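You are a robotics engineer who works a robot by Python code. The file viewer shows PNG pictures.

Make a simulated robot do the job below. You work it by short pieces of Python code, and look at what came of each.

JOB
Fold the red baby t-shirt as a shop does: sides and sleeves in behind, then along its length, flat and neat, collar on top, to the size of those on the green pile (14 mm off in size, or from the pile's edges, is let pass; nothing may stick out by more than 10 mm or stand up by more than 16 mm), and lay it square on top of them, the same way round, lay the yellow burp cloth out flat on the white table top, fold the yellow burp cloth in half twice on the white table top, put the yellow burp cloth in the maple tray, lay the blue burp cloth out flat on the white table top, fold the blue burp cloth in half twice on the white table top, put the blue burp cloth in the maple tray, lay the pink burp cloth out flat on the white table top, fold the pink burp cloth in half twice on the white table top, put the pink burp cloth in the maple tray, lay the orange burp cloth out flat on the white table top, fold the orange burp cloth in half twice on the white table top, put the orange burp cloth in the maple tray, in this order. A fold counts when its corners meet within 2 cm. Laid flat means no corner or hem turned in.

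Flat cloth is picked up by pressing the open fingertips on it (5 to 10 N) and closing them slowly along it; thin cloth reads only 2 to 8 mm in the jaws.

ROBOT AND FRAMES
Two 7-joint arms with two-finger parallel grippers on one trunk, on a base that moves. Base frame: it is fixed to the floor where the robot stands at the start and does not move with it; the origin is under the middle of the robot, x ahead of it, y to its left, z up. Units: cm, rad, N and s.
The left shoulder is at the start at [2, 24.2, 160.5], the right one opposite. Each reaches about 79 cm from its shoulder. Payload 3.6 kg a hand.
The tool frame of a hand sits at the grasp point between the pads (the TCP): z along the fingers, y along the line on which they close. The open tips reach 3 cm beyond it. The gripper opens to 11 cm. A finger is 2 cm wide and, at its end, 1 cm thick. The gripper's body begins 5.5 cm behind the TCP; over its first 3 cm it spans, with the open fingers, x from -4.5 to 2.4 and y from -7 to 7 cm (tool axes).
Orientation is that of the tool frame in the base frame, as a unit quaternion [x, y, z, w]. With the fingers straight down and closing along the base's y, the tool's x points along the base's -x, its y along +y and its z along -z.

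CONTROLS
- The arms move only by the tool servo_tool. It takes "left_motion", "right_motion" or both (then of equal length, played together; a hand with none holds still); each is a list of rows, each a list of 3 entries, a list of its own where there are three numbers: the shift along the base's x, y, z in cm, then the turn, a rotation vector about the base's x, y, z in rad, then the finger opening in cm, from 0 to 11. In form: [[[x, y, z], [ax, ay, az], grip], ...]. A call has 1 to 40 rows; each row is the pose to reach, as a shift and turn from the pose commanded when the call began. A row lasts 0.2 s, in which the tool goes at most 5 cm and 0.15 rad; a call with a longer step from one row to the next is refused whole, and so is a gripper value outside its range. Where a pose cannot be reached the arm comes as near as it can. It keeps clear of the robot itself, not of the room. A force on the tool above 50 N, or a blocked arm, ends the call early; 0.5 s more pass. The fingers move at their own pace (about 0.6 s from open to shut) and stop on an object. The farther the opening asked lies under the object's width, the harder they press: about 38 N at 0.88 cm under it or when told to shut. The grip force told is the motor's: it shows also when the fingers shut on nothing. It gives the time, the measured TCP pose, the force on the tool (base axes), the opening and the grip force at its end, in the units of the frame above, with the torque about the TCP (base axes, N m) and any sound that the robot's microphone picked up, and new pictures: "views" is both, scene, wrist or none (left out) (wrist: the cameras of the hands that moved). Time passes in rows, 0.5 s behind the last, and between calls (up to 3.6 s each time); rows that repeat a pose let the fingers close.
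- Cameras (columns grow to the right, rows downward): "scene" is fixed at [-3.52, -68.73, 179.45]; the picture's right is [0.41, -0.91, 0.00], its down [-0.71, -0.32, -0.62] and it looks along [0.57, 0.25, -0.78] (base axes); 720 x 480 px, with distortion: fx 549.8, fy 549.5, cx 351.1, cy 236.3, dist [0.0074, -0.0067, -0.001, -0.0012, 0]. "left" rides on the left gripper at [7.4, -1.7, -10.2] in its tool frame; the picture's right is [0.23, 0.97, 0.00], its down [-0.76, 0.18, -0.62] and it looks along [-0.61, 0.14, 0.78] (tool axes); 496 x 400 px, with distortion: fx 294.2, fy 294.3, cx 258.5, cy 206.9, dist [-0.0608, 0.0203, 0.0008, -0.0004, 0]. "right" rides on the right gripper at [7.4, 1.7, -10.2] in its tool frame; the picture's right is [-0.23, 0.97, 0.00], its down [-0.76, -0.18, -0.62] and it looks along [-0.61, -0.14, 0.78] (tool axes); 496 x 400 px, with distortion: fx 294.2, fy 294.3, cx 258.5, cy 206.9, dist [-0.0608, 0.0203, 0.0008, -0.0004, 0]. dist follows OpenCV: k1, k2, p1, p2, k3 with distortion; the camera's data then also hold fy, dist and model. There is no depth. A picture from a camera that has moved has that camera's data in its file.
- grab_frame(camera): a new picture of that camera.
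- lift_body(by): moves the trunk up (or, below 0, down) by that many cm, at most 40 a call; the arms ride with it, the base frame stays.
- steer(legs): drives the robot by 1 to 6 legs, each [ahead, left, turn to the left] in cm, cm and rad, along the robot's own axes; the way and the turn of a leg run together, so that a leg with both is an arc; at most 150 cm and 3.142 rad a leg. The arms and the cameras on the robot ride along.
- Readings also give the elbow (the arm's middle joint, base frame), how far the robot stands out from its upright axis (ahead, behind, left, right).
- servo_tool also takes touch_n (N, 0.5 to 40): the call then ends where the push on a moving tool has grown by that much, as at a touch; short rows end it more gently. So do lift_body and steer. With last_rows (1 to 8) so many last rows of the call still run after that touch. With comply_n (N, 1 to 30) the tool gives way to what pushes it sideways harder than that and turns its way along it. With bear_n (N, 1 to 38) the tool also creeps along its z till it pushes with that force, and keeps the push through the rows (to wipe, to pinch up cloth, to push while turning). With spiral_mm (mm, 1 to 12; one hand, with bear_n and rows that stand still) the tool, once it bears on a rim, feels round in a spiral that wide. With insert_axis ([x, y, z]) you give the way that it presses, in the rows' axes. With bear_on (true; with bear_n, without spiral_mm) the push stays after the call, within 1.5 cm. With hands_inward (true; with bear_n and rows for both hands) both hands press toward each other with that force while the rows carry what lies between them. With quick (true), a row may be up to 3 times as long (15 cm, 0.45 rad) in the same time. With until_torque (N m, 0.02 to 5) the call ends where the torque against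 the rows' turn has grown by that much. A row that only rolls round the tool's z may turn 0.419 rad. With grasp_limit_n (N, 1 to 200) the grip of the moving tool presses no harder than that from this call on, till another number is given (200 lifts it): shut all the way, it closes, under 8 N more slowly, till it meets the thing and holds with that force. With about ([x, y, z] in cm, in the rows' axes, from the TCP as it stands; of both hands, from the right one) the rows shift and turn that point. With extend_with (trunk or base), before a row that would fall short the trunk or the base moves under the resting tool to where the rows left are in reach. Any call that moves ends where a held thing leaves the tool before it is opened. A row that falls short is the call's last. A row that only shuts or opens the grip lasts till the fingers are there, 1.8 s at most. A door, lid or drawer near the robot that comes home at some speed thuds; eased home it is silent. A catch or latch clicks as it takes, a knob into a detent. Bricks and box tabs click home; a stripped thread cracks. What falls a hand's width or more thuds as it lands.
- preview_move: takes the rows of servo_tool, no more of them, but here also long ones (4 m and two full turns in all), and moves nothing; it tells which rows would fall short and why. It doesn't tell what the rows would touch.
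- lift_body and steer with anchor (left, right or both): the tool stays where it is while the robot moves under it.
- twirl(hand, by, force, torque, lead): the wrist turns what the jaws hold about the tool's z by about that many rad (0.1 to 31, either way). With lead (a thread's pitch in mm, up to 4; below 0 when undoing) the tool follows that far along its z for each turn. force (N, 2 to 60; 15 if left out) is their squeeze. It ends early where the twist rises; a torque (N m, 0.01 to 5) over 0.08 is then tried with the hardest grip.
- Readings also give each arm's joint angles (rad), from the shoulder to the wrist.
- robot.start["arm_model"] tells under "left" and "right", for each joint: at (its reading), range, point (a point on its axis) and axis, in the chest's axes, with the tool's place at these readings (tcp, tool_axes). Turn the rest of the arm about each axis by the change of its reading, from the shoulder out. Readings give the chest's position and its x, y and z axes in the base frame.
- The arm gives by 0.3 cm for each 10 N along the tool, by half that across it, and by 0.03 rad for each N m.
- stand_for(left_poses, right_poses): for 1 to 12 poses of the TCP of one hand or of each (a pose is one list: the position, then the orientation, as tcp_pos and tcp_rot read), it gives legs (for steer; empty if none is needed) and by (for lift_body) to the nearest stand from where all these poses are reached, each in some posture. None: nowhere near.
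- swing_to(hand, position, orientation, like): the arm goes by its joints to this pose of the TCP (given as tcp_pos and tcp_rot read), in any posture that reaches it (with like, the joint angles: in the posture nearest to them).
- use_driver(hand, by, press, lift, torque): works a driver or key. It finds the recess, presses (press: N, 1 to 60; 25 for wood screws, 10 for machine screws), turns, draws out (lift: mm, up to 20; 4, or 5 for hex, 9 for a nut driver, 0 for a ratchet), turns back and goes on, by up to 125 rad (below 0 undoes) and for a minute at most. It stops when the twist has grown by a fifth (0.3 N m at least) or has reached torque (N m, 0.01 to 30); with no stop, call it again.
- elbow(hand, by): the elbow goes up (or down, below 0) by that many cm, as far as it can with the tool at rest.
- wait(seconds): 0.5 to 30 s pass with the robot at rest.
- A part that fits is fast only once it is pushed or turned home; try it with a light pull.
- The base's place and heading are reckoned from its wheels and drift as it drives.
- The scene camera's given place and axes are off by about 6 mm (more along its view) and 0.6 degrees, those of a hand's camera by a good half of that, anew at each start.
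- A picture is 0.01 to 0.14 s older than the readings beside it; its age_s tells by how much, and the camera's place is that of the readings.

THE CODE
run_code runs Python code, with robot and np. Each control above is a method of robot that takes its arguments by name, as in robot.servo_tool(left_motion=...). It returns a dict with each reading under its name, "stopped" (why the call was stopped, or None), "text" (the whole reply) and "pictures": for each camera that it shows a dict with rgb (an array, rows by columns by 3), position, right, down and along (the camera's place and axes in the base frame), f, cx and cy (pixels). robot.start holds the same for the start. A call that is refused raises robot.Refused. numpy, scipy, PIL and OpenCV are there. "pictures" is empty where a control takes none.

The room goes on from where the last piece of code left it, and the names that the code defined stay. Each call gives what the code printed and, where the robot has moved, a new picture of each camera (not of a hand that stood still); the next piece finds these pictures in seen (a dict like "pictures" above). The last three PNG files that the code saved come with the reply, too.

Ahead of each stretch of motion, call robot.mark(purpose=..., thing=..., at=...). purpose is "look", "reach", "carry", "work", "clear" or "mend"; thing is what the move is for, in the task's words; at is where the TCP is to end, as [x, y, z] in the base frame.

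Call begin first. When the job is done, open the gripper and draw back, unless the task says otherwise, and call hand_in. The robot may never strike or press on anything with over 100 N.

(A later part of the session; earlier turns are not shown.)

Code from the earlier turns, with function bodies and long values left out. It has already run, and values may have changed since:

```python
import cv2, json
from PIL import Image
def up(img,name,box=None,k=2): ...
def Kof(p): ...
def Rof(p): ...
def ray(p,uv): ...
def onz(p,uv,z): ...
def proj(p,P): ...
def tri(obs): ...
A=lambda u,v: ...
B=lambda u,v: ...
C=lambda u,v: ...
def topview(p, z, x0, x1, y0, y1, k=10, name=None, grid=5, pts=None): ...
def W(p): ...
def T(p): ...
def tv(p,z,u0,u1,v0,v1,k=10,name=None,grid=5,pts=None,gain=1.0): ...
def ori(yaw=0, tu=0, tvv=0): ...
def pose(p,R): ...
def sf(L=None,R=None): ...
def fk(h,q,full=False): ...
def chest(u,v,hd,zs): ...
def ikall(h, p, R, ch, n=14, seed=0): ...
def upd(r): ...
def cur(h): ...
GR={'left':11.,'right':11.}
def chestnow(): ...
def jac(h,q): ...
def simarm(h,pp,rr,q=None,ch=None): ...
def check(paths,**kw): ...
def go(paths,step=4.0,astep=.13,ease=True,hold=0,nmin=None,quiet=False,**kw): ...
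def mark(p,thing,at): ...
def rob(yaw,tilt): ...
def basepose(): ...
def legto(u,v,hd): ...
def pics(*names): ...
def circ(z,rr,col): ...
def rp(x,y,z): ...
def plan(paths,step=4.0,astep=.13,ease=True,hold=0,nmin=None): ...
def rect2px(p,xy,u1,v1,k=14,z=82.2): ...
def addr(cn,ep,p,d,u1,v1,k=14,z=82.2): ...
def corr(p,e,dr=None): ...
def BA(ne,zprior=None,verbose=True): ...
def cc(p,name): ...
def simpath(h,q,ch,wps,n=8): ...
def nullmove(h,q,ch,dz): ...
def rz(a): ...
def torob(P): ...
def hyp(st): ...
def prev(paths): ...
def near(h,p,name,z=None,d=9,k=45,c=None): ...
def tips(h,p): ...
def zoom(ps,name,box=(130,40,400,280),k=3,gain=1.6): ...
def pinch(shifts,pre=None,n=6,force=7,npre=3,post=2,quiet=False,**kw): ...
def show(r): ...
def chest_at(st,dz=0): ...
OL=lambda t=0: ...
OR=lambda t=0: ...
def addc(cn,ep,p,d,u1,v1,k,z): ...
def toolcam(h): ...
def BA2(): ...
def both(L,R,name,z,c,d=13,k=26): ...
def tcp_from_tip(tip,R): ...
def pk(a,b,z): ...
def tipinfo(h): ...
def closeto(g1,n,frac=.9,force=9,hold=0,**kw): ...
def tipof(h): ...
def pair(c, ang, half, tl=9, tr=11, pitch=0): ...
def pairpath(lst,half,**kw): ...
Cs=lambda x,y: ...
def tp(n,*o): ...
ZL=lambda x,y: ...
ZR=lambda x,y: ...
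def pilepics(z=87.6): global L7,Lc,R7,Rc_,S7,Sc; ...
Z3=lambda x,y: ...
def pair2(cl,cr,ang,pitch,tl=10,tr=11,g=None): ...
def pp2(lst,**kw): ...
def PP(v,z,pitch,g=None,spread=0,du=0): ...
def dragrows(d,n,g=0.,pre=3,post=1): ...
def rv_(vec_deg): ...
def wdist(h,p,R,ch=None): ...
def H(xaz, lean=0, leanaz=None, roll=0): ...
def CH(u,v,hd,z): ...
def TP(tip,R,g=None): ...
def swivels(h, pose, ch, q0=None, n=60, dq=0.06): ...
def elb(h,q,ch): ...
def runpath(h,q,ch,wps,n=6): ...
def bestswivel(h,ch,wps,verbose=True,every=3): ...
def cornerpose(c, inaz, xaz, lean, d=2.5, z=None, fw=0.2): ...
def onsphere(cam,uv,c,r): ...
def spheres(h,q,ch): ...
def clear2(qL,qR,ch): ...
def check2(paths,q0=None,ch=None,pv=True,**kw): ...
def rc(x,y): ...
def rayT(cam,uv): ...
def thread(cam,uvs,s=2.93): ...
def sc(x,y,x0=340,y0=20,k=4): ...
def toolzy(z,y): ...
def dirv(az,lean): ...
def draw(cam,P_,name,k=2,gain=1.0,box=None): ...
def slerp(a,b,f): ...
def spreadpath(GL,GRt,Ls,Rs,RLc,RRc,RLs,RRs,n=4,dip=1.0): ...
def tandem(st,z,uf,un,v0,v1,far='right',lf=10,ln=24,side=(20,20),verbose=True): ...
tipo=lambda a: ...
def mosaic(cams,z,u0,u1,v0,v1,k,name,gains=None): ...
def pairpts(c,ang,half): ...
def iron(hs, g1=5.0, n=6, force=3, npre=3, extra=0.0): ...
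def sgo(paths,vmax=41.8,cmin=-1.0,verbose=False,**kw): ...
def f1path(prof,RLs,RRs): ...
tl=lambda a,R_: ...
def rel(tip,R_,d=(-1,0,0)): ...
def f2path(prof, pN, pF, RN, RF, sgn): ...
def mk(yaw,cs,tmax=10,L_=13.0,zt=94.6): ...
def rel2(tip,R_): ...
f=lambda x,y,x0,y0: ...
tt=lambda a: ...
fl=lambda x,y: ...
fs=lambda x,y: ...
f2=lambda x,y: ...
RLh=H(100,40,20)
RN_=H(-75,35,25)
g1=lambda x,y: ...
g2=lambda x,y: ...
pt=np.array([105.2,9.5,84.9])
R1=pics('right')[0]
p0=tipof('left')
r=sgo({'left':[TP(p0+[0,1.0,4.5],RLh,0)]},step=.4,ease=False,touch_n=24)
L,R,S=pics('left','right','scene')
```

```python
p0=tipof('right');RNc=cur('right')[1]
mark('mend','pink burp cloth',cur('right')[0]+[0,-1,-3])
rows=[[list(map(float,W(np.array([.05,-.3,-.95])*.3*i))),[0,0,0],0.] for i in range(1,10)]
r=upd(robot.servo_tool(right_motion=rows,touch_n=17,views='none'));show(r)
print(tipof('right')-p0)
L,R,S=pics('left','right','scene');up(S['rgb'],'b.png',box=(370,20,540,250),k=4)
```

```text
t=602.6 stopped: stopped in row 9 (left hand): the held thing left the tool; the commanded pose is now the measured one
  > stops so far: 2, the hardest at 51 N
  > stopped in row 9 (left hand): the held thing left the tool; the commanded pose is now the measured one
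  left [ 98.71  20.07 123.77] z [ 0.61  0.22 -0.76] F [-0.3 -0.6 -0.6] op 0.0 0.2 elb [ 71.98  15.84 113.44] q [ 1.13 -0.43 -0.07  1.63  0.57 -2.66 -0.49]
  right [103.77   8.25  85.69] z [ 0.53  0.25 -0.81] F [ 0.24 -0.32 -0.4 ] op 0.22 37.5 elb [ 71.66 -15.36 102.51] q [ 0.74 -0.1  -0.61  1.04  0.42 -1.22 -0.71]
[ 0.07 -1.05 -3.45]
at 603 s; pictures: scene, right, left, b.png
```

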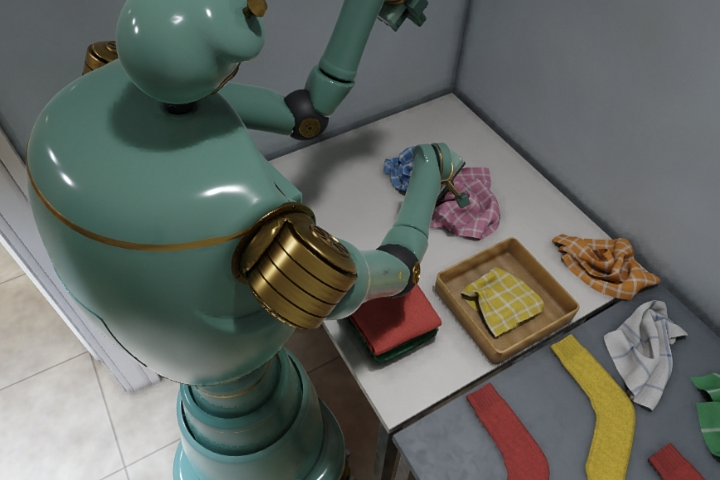

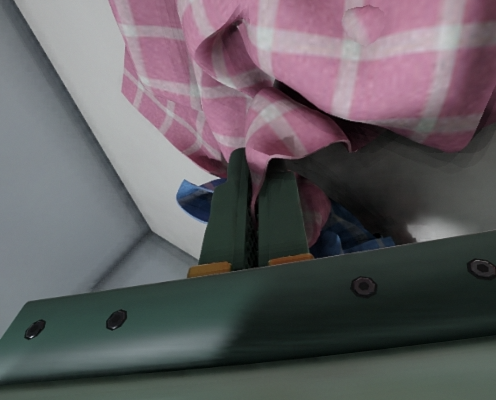

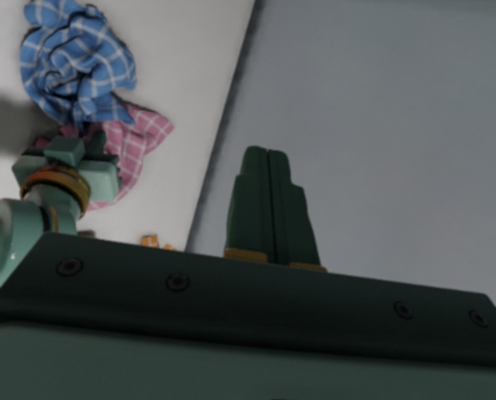

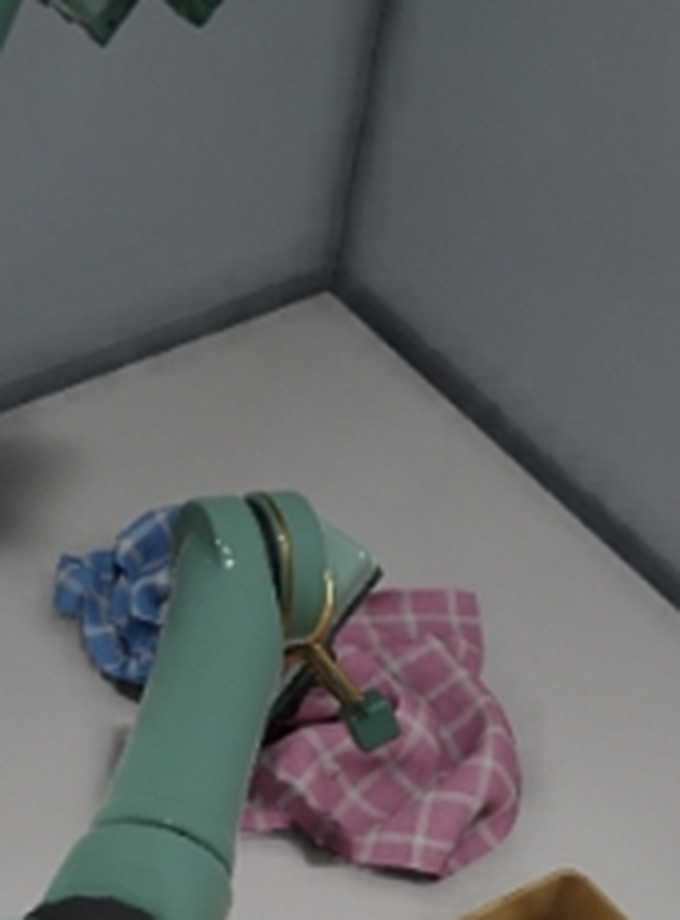

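```python
GR['left']=0.
RLv=H(75,30,0)
wl=[TP([100,21,105],slerp(cur('left')[1],RLv,.6),3),TP([101,17,92],RLv,5)]
wr=[TP([105,5,85],RNc,0),TP([104,0,87],RNc,0)]
mark('mend','pink burp cloth',wr[-1][0])
check2({'left':wl,'right':wr},step=3)
r=sgo({'left':wl,'right':wr},step=3)
L,R,S=pics('left','right','scene');zoom([L],'a.png',box=(100,60,420,280),k=4,gain=1.6);zoom([R],'b.png',box=(100,100,420,280),k=4,gain=1.4)
```

```text
12 rows: every row is in reach
  left q_end [ 0.69 -0.02 -0.47  1.47  0.67 -1.83 -0.94] elb [ 64.2  25.7 101.4] | arm max v 31.7, elbow min z 101.4, q2min -0.40 q4min 1.47 q6 -2.64..-1.83 err 0.3
  right q_end [ 0.58  0.11 -0.48  1.47  0.63 -1.47 -0.75] elb [ 69.3 -22.4  99.3] | arm max v 11.7, elbow min z 99.3, q2min -0.09 q4min 1.04 q6 -1.47..-1.22 err 0.0
  clearance 9.2 (19, 13) row 11
t=606.4 stopped: None
  > stops so far: 2, the hardest at 51 N
  left [99.39 17.03 94.56] z [ 0.5   0.   -0.87] F [0.32 0.24 0.1 ] op 4.99 0.1 elb [ 64.02  25.73 101.42] q [ 0.69 -0.02 -0.46  1.48  0.67 -1.85 -0.93]
  right [102.45  -0.67  89.5 ] z [ 0.53  0.27 -0.81] F [-0.6  0.3 -0.6] op 0.22 38.3 elb [ 69.33 -22.46  99.47] q [ 0.58  0.11 -0.48  1.47  0.63 -1.47 -0.74]
at 606 s; pictures: scene, right, left, a.png, b.png
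```

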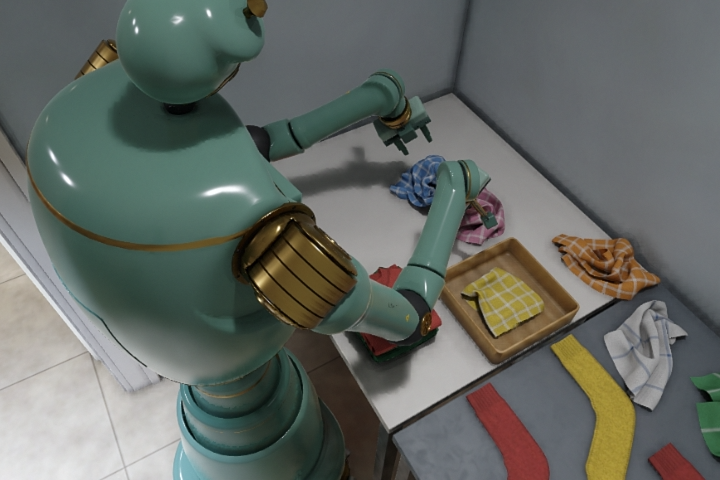

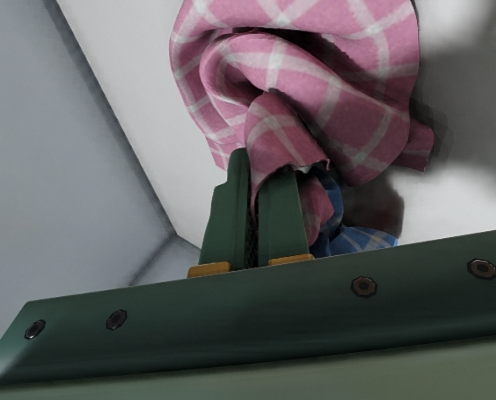

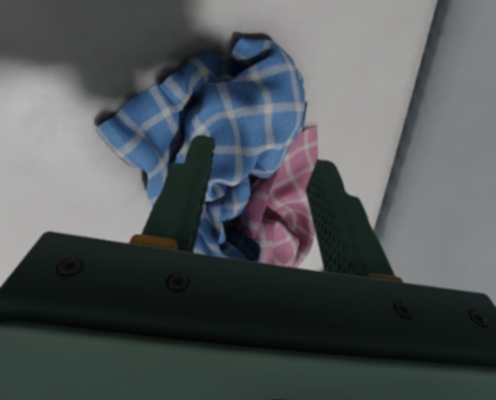

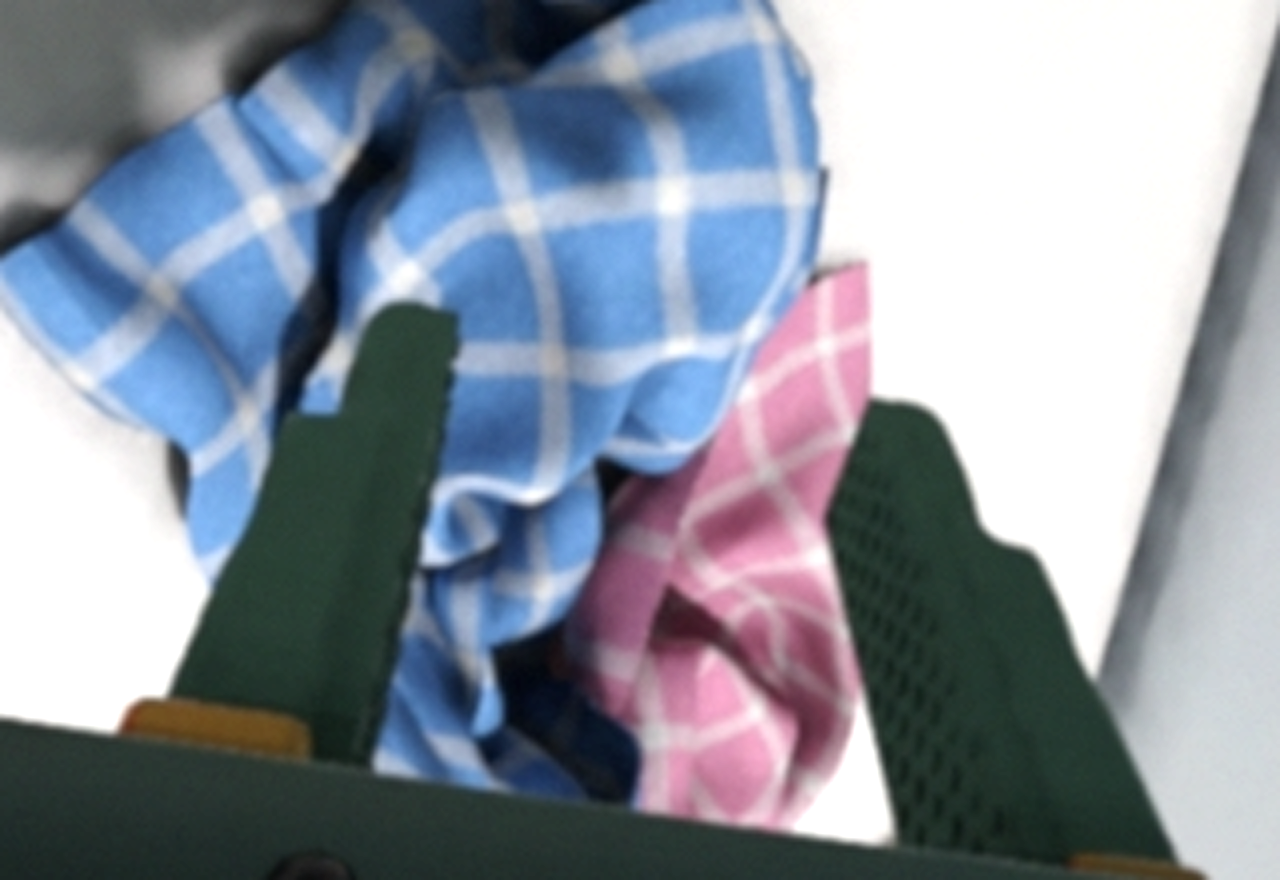

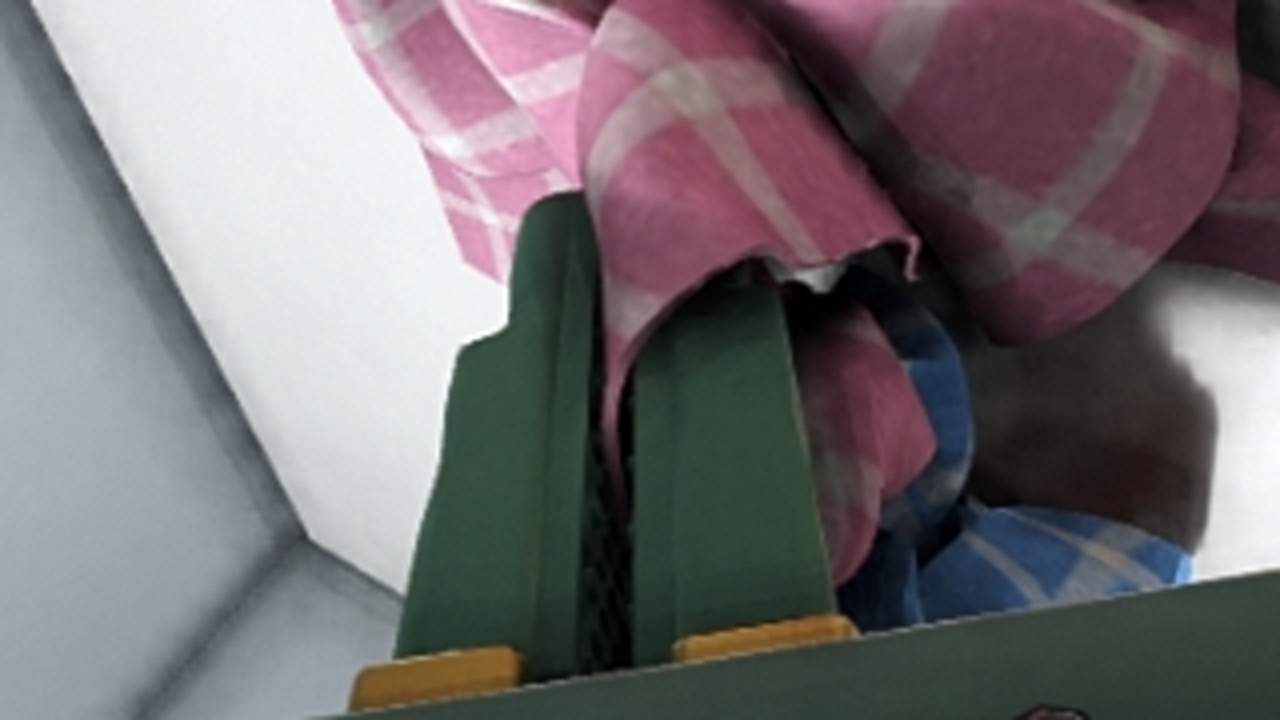

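```python
RLv=H(80,35,-45)
wl=[TP([101,16,92],RLv,9)]
wr=[TP([104,0,97],RNc,0)]
mark('look','blue burp cloth',wl[-1][0])
check2({'left':wl,'right':wr},step=2.5)
r=sgo({'left':wl,'right':wr},step=2.5,cmin=-2)
L,R,S=pics('left','right','scene');zoom([L],'a.png',box=(150,100,390,280),k=5,gain=1.8);zoom([R],'b.png',box=(100,100,420,280),k=4,gain=1.4)
```

```text
6 rows: every row is in reach
  left q_end [ 0.7  -0.01 -0.23  1.37  1.07 -1.79 -1.05] elb [ 64.4  26.8 101.6] | arm max v 32.8, elbow min z 101.3, q2min -0.02 q4min 1.37 q6 -1.84..-1.79 err 0.0
  right q_end [ 0.68  0.05 -0.39  1.65  0.79 -1.87 -0.62] elb [ 71.5 -20.4 101. ] | arm max v 2.8, elbow min z 99.4, q2min 0.05 q4min 1.49 q6 -1.87..-1.50 err 0.0
  clearance 9.2 (19, 13) row 0
t=608.1 stopped: None
  > stops so far: 2, the hardest at 51 N
  left [99.91 17.21 94.66] z [ 0.4  -0.41 -0.82] F [-0.46 -0.22  0.5 ] op 9.04 0.0 elb [ 64.24  26.75 101.63] q [ 0.7  -0.01 -0.23  1.38  1.08 -1.79 -1.04]
  right [102.39  -0.84  99.55] z [ 0.52  0.27 -0.81] F [ 0.78 -0.05 -0.7 ] op 0.22 38.2 elb [ 71.52 -20.87 100.96] q [ 0.68  0.05 -0.39  1.66  0.81 -1.88 -0.6 ]
at 610 s; pictures: scene, right, left, a.png, b.png
```

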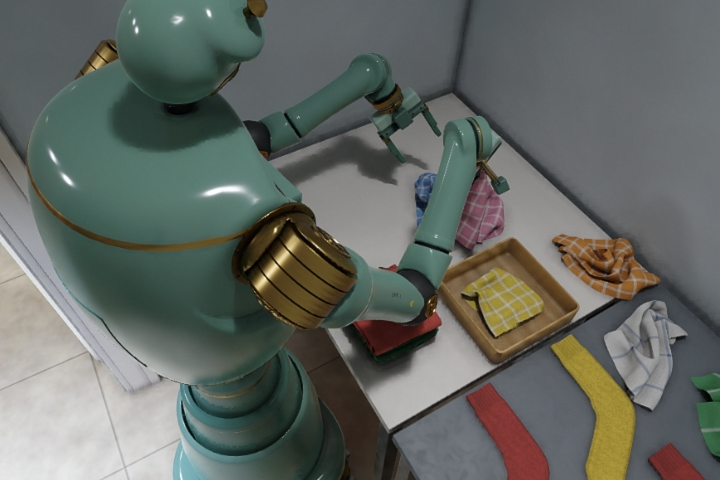

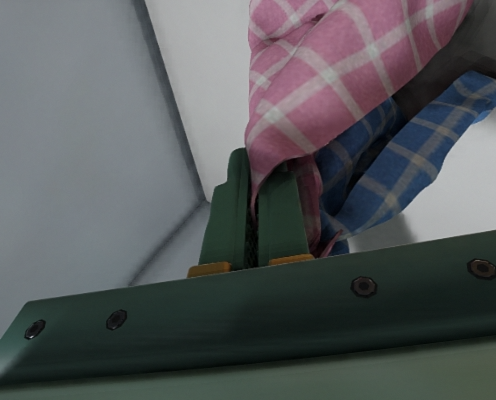

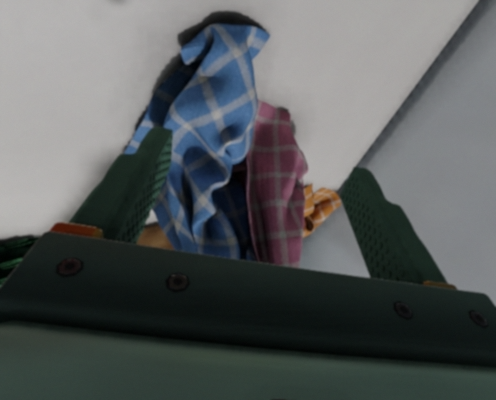

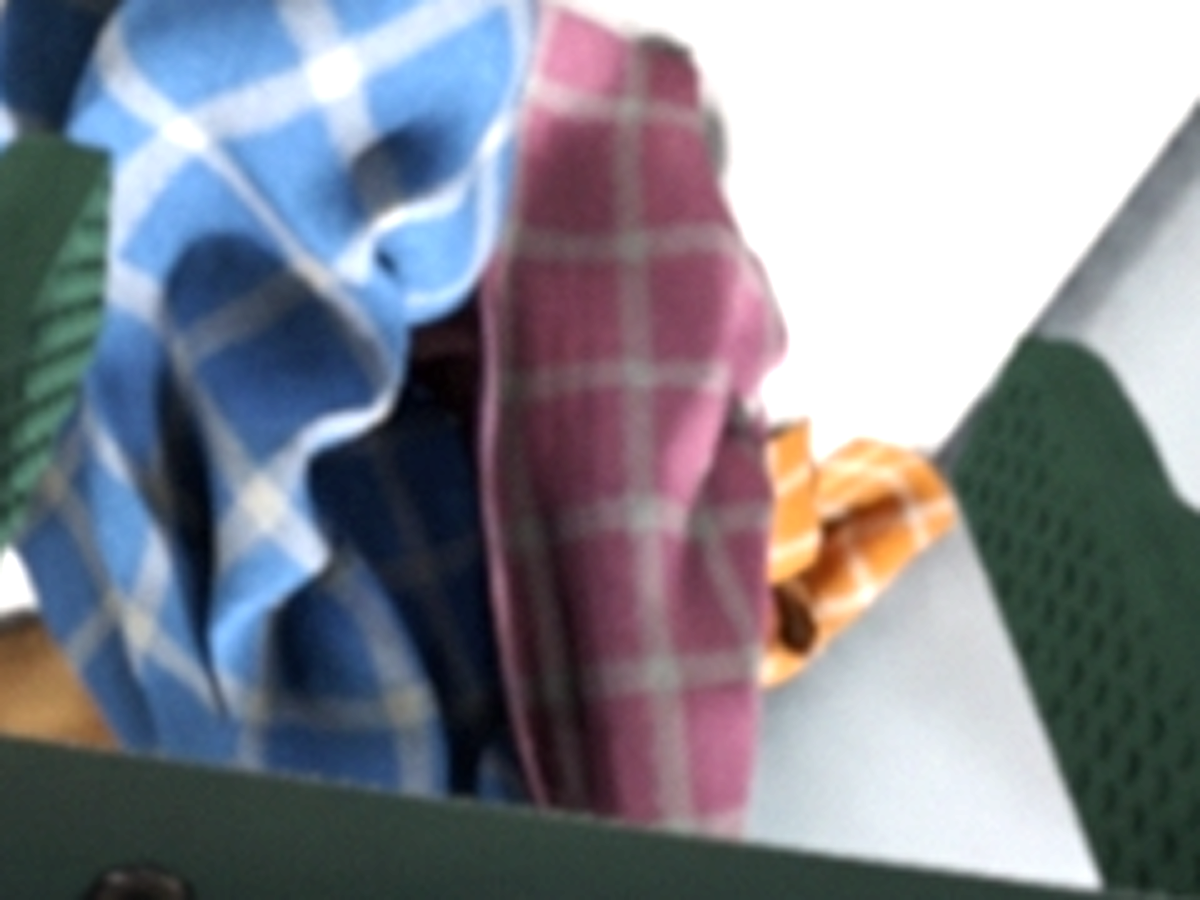

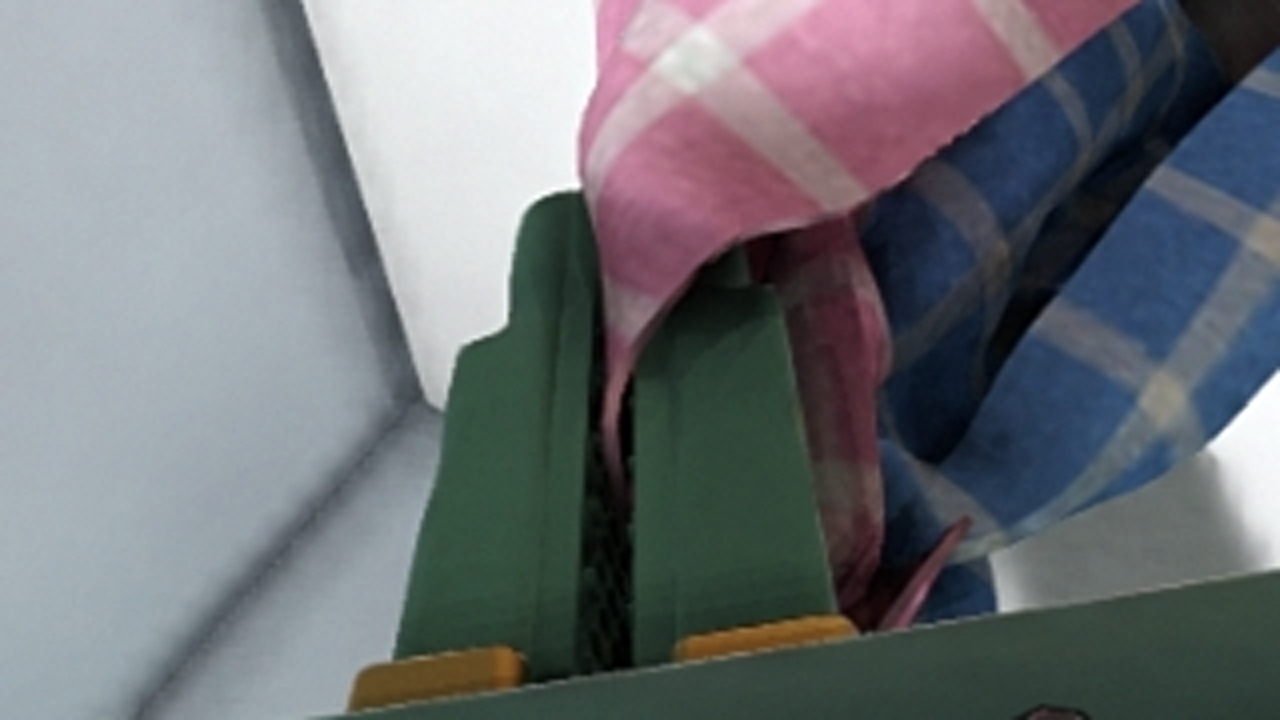

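```python
RLv=H(75,45,-50)
wl=[TP([100.5,12,99],RLv,9)]
check2({'left':wl},step=2.5)
r=sgo({'left':wl},step=2.5,cmin=-2)
L=pics('left')[0];zoom([L],'a.png',box=(150,100,390,280),k=5,gain=2.0)
```

```text
5 rows: every row is in reach
  left q_end [ 0.7  -0.04 -0.21  1.52  1.21 -1.84 -1.02] elb [ 64.6  25.9 101.7] | arm max v 32.8, elbow min z 101.7, q2min -0.04 q4min 1.38 q6 -1.84..-1.80 err 0.0
  clearance 9.3 (23, 23) row 4
t=611.9 stopped: None
  > stops so far: 2, the hardest at 51 N
  left [ 99.17  13.51 101.18] z [ 0.46 -0.54 -0.71] F [-0.06  0.08  0.3 ] op 9.04 0.1 elb [ 64.31  25.62 101.78] q [ 0.7  -0.05 -0.21  1.53  1.2  -1.85 -1.02]
  right [102.4   -0.86  99.52] z [ 0.52  0.27 -0.81] F [-0.65 -0.98  0.7 ] op 0.22 38.0 elb [ 71.52 -20.87 100.96] q [ 0.68  0.05 -0.39  1.66  0.81 -1.88 -0.6 ]
at 612 s; pictures: scene, left, a.png
```

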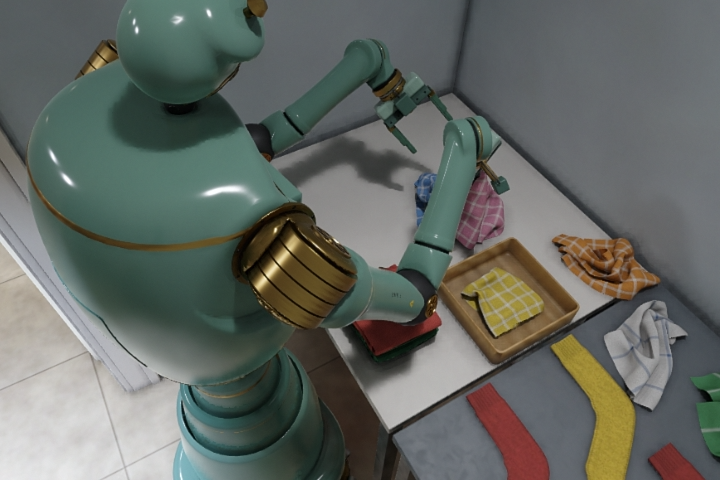

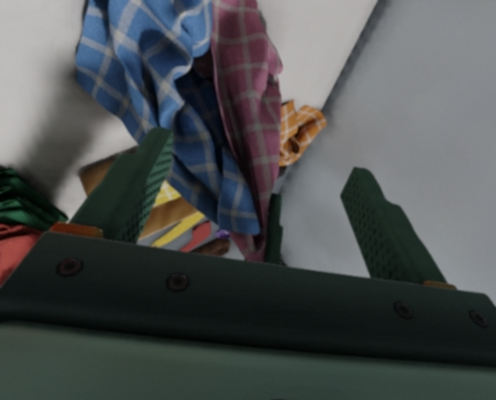

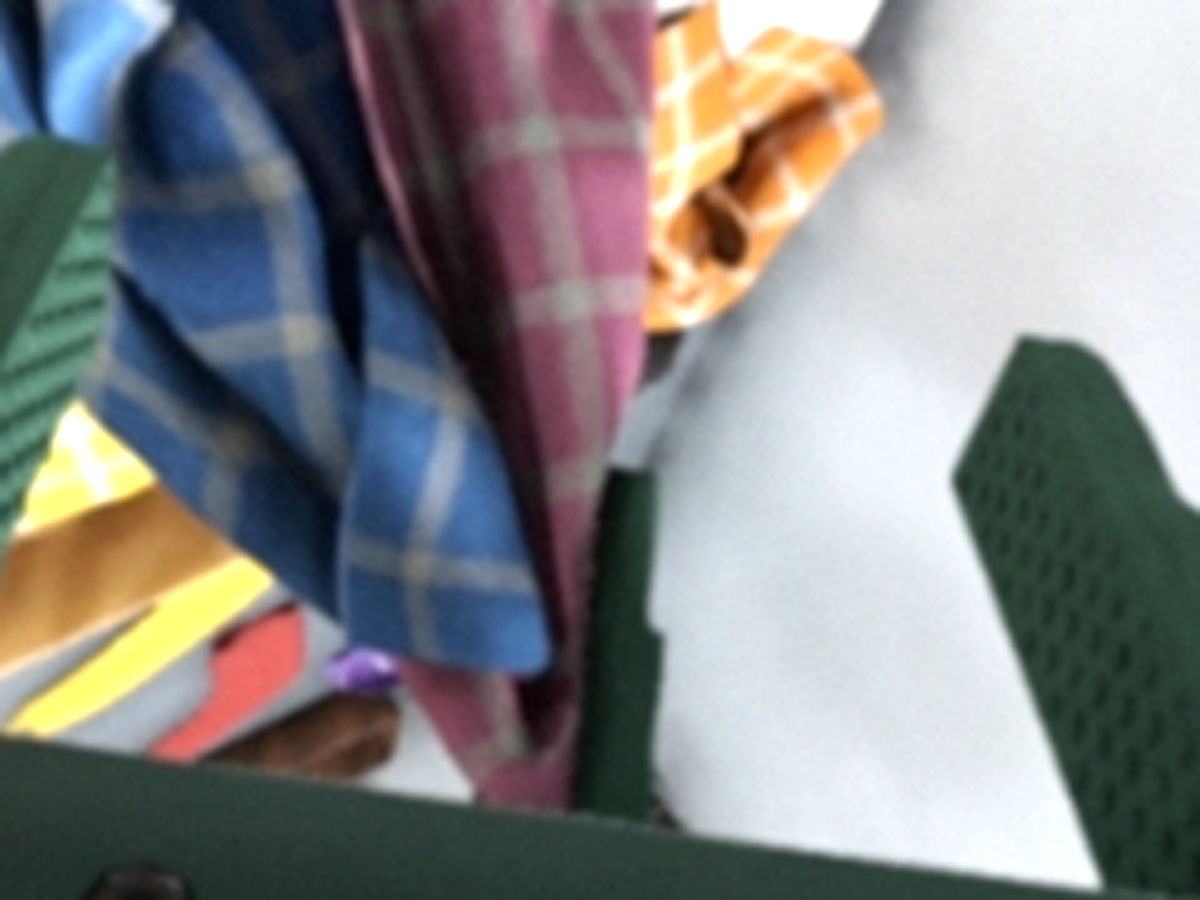

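```python
Rs=[pics('right')[0] for i in range(6)]
im=np.mean([p['rgb'].astype(float) for p in Rs],0)
c=im[180:270,285:385];c=np.clip(255*(c/255*2.2)**.85,0,255).astype(np.uint8)
Image.fromarray(cv2.resize(c,None,fx=10,fy=10,interpolation=cv2.INTER_CUBIC)).save('a.png')
```

```text
at 612 s; pictures: a.png
```

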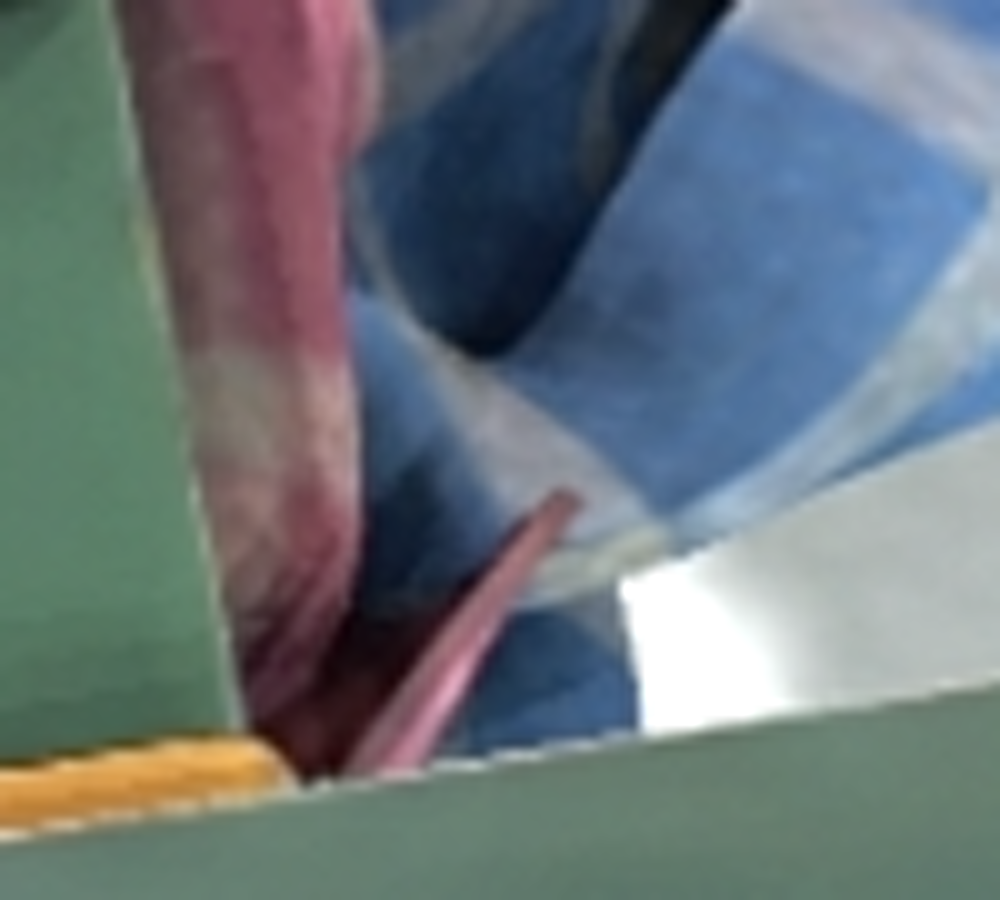

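```python
mark('mend','pink burp cloth',cur('right')[0])
def row(d,g=0.): return [list(map(float,W(d))),[0,0,0],g]
lo=[0,1,-11.5];hi=[0,0,3.3]
rows=[row([0,.5,-6]),row(lo),row(lo)]
for i in range(3): rows+=[row(hi),row(hi),row(lo),row(lo)]
rows+=[row(hi),row(hi),row([0,0,2])]
r=upd(robot.servo_tool(right_motion=rows,quick=True,views='none'));show(r)
L,R,S=pics('left','right','scene');zoom([L],'a.png',box=(100,0,400,280),k=3,gain=2.0)
```

```text
t=616.0 stopped: None
  > stops so far: 2, the hardest at 51 N
  left [ 99.18  13.56 101.17] z [ 0.45 -0.54 -0.71] F [0.26 0.32 0.  ] op 9.04 0.2 elb [ 64.56  25.6  101.55] q [ 0.7  -0.05 -0.21  1.53  1.2  -1.85 -1.02]
  right [102.25  -0.8  101.56] z [ 0.52  0.27 -0.81] F [-0.02  0.36  0.4 ] op 0.22 37.8 elb [ 74.06 -23.56 103.44] q [ 0.78  0.18 -0.55  1.68  0.96 -1.89 -0.43]
at 617 s; pictures: scene, right, a.png
```

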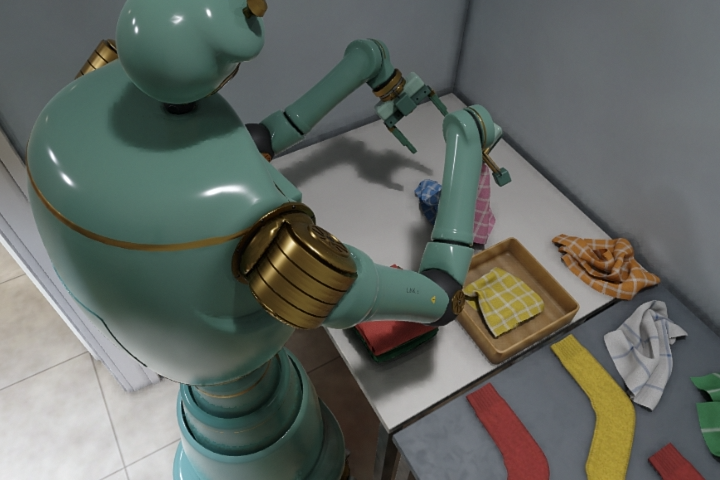

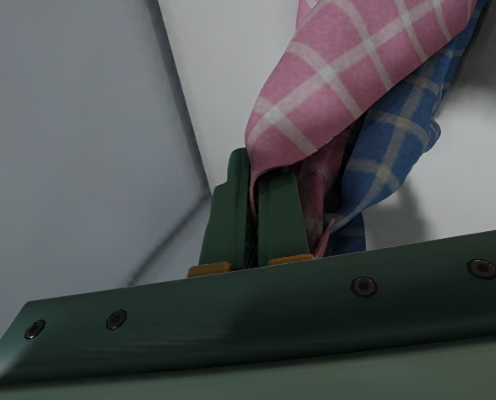

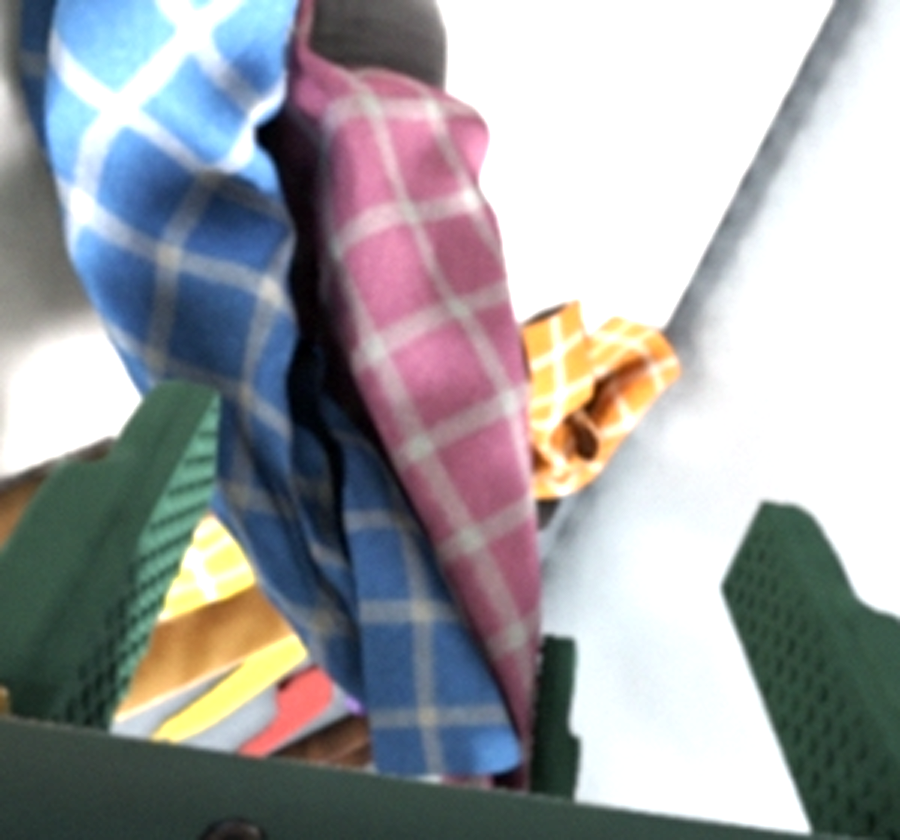

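```python
Lc,Rc_=cc(L,'left'),cc(R,'right')
def onv(cam,uv,v):
    o=T(cam['position']);d=T(ray(cam,uv)[0]);return (o+d*(v-o[1])/d[1]).round(1)
g=lambda x,y:(100+x/3-.5,y/3-.5)
print(T(Lc['position']),T(Rc_['position']),tipof('right'))
for n,uv in dict(Atop=(378,772),Atop2=(520,765),flapbase=(345,430),left1=(300,645),left2=(215,490),left3=(145,385),gap=(305,400),gap2=(290,230),pinkedge=(385,440)).items():
    print(n,[onv(Lc,g(*uv),v) for v in (2,5)])
for n,uv in dict(spike=(332,219),b1=(380,165),b2=(437,135),b3=(365,235),p=(345,150)).items():
    print(n,[onv(Rc_,uv,v) for v in (1,4)])
zoom([R],'a.png',box=(260,40,480,270),k=4,gain=1.6)
```

```text
[ 95.48  25.47 104.17] [ 97.78 -10.38 107.61] [103.81  -0.    99.13]
Atop [array([ 97.6,   2. , 100.9]), array([ 97.3,   5. , 101.3])]
Atop2 [array([101.1,   2. , 102.5]), array([100.3,   5. , 102.7])]
flapbase [array([101.4,   2. ,  91.3]), array([100.6,   5. ,  92.9])]
left1 [array([97.3,  2. , 96.8]), array([97.1,  5. , 97.8])]
left2 [array([97.1,  2. , 91.5]), array([96.9,  5. , 93.1])]
left3 [array([96.7,  2. , 87.3]), array([96.5,  5. , 89.5])]
gap [array([100.7,   2. ,  89.8]), array([100.1,   5. ,  91.6])]
gap2 [array([103.1,   2. ,  83.7]), array([102.1,   5. ,  86.3])]
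pinkedge [array([102.3,   2. ,  92.1]), array([101.4,   5. ,  93.6])]
spike [array([99.4,  1. , 99.8]), array([99.9,  4. , 97.8])]
b1 [array([98.6,  1. , 95.4]), array([98.8,  4. , 92.2])]
b2 [array([96.6,  1. , 91.5]), array([96.2,  4. , 87.3])]
b3 [array([97.8,  1. , 99.9]), array([97.8,  4. , 97.8])]
p [array([100.6,   1. ,  95.3]), array([101.4,   4. ,  92. ])]
at 617 s; pictures: a.png
```

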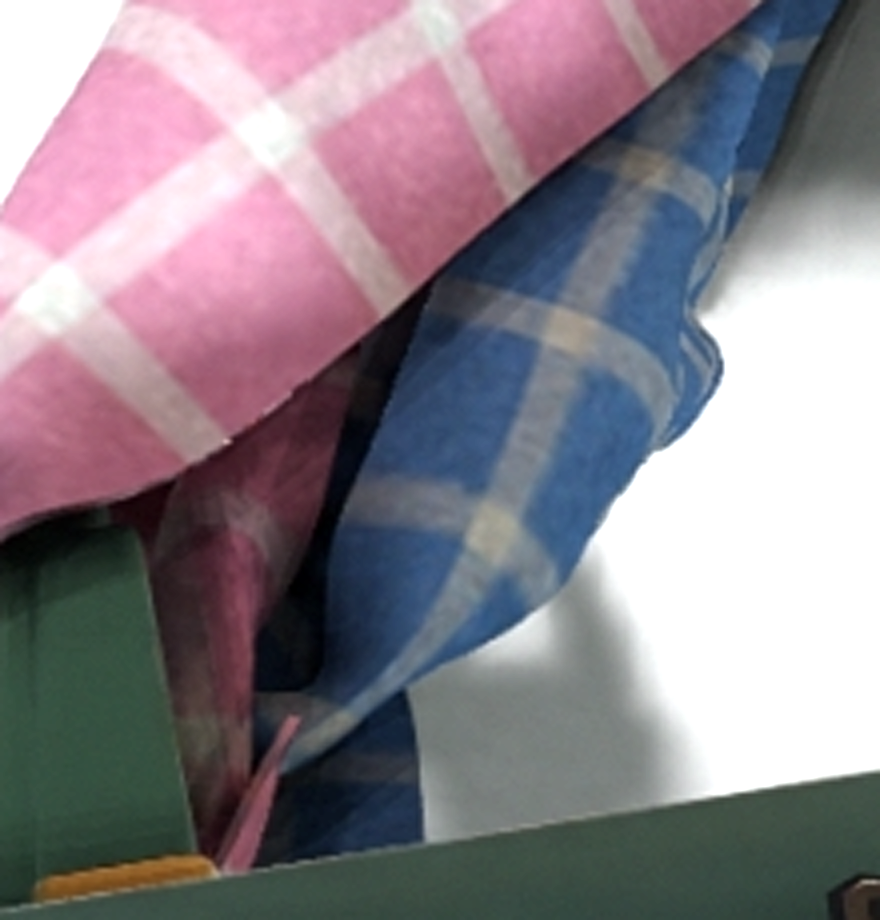

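```python
RA_=H(-35,62)
wl=[TP([97,14,97],slerp(cur('left')[1],RA_,.5),8),TP([93.5,8.5,94],RA_,8)]
mark('mend','blue burp cloth',wl[-1][0])
check2({'left':wl},step=2.5)
```

```text
18 rows: every row is in reach
  left q_end [ 0.38  0.32 -0.66  1.9   0.73 -0.96 -2.9 ] elb [53.7 34.4 97.4] | arm max v 40.4, elbow min z 97.3, q2min -0.04 q4min 1.54 q6 -1.84..-0.96 err 0.0
  clearance 9.3 (23, 23) row 0
at 617 s; pictures: scene
```

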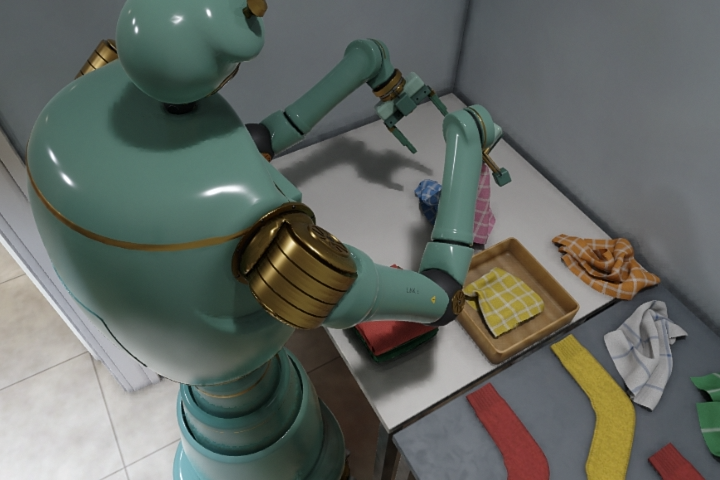

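```python
RA_=H(-20,62)
wl=[TP([97,13,97],slerp(cur('left')[1],RA_,.5),8),TP([93.5,6.5,94],RA_,8)]
check2({'left':wl},step=2.5)
r=sgo({'left':wl},step=2.5,vmax=40)
L,R=pics('left','right');zoom([L],'a.png',box=(120,0,420,260),k=4,gain=1.8)
```

```text
17 rows: every row is in reach
  left q_end [ 0.44  0.28 -0.88  1.92  0.24 -1.1  -2.27] elb [55.3 33.  97.5] | arm max v 39.0, elbow min z 97.5, q2min -0.04 q4min 1.54 q6 -1.85..-1.10 err 0.0
  clearance 7.5 (20, 19) row 12
t=620.2 stopped: None
  > stops so far: 2, the hardest at 51 N
  left [90.96  7.33 95.26] z [ 0.82 -0.31 -0.48] F [0.34 0.38 0.4 ] op 8.04 0.1 elb [55.04 33.04 97.43] q [ 0.44  0.28 -0.89  1.92  0.25 -1.1  -2.28]
  right [102.26  -0.83 101.52] z [ 0.52  0.27 -0.81] F [-0.42 -0.44 -0.2 ] op 0.22 38.0 elb [ 74.06 -23.56 103.44] q [ 0.78  0.18 -0.55  1.67  0.96 -1.89 -0.43]
at 620 s; pictures: scene, left, a.png
```

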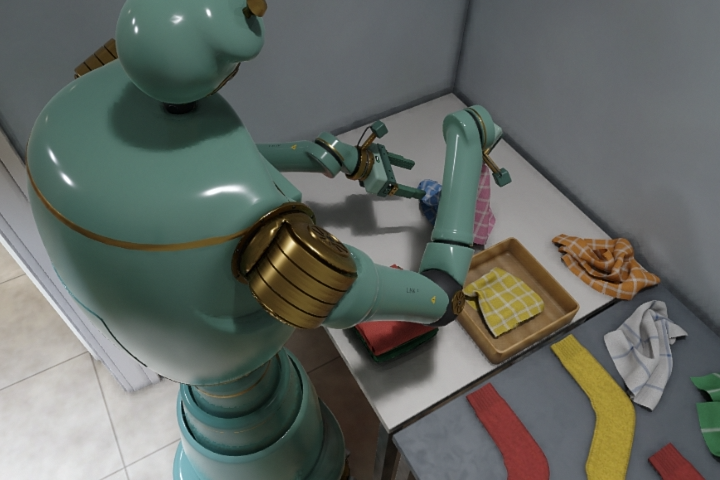

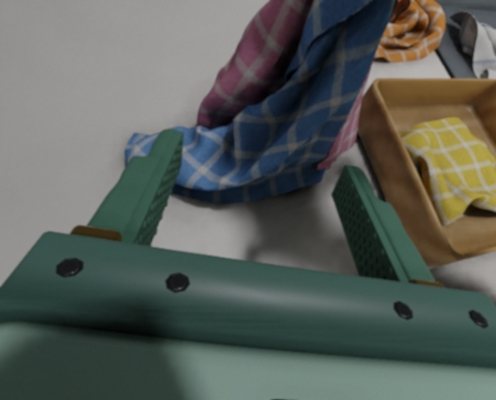

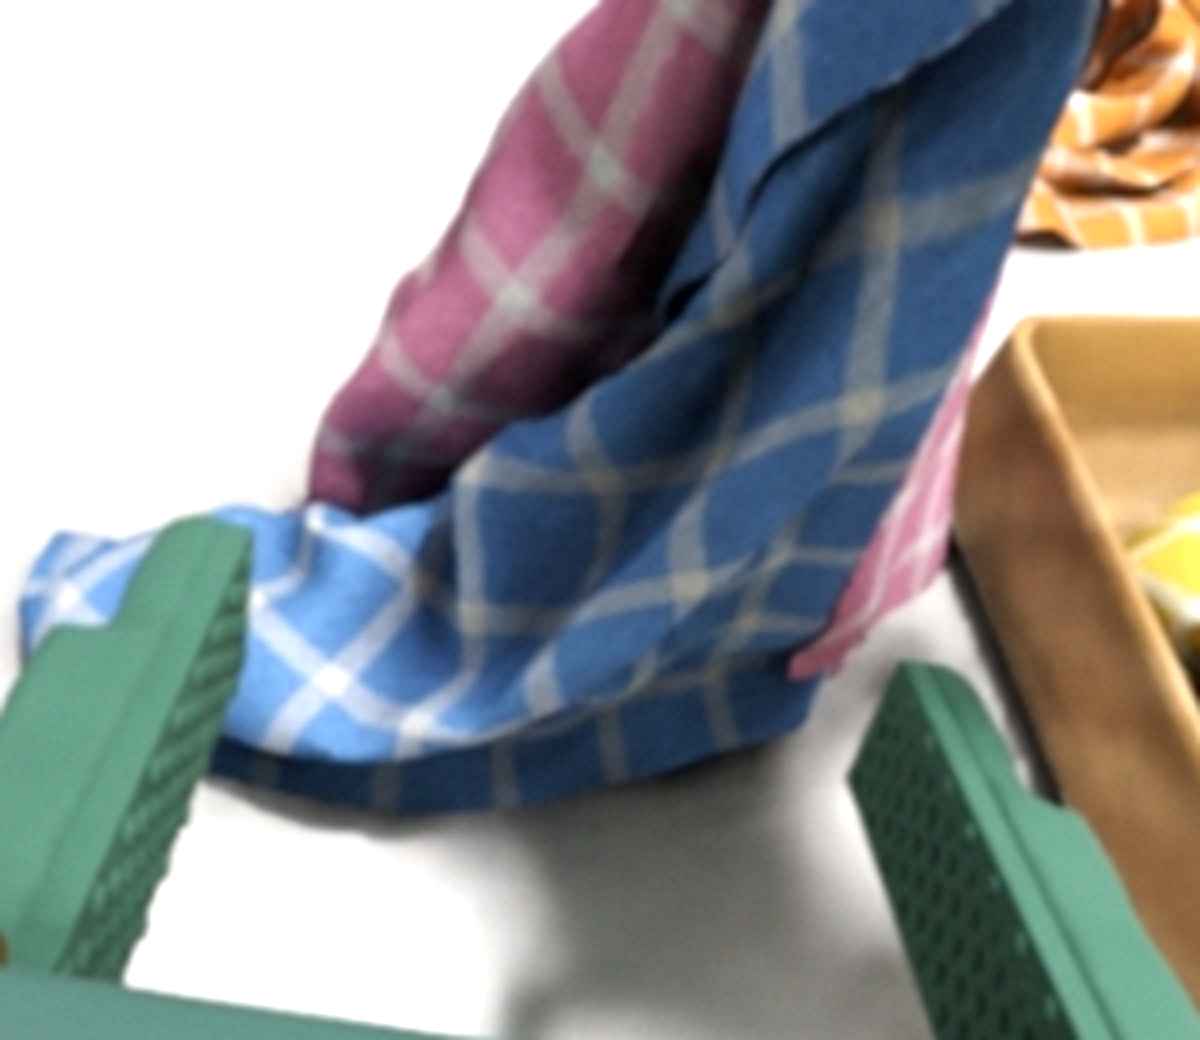

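```python
Lc=cc(L,'left')
def onu(cam,uv,u):
    o=T(cam['position']);d=T(ray(cam,uv)[0]);return (o+d*(u-o[0])/d[0]).round(1)
for uv in ((313,3),(393,5),(350,58),(378,50),(286,78),(319,167),(362,100)): print(uv,[onu(Lc,uv,u) for u in (97,99,101)])
wl=[TP([96,3.6,94.3],RA_,7),TP([99.8,2.2,93.6],RA_,6.5)]
r=sgo({'left':wl},step=2,cmin=-2)
L,R=pics('left','right');zoom([L,R],'a.png',box=(130,0,496,280),k=2,gain=1.8)
```

```text
(313, 3) [array([97. ,  4.7, 99.7]), array([99. ,  3.5, 98.4]), array([101. ,   2.3,  97.1])]
(393, 5) [array([97. ,  0.9, 99.8]), array([99. , -1.1, 98.6]), array([101. ,  -3. ,  97.3])]
(350, 58) [array([97. ,  1.5, 97. ]), array([99. , -0.3, 95.2]), array([101. ,  -2.1,  93.4])]
(378, 50) [array([97. ,  0.1, 97.5]), array([99. , -2. , 95.8]), array([101. ,  -4.1,  94.1])]
(286, 78) [array([97. ,  4.7, 95.7]), array([99. ,  3.5, 93.7]), array([101. ,   2.2,  91.7])]
(319, 167) [array([97. , -1.9, 85. ]), array([99. , -4.4, 81. ]), array([101. ,  -6.9,  77. ])]
(362, 100) [array([97. , -1.2, 93.7]), array([99. , -3.5, 91.3]), array([101. ,  -5.9,  89. ])]
t=622.3 stopped: None
  > stops so far: 2, the hardest at 51 N
  left [97.41  3.25 94.86] z [ 0.83 -0.3  -0.46] F [1.38 0.15 0.  ] op 6.52 0.0 elb [60.47 28.03 98.87] q [ 0.6   0.11 -0.92  1.61  0.2  -1.   -2.28]
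  right [102.26  -0.85 101.52] z [ 0.52  0.27 -0.81] F [-0.41 -0.8   0.4 ] op 0.22 38.2 elb [ 74.06 -23.56 103.44] q [ 0.78  0.18 -0.55  1.67  0.96 -1.89 -0.43]
at 622 s; pictures: scene, left, a.png
```

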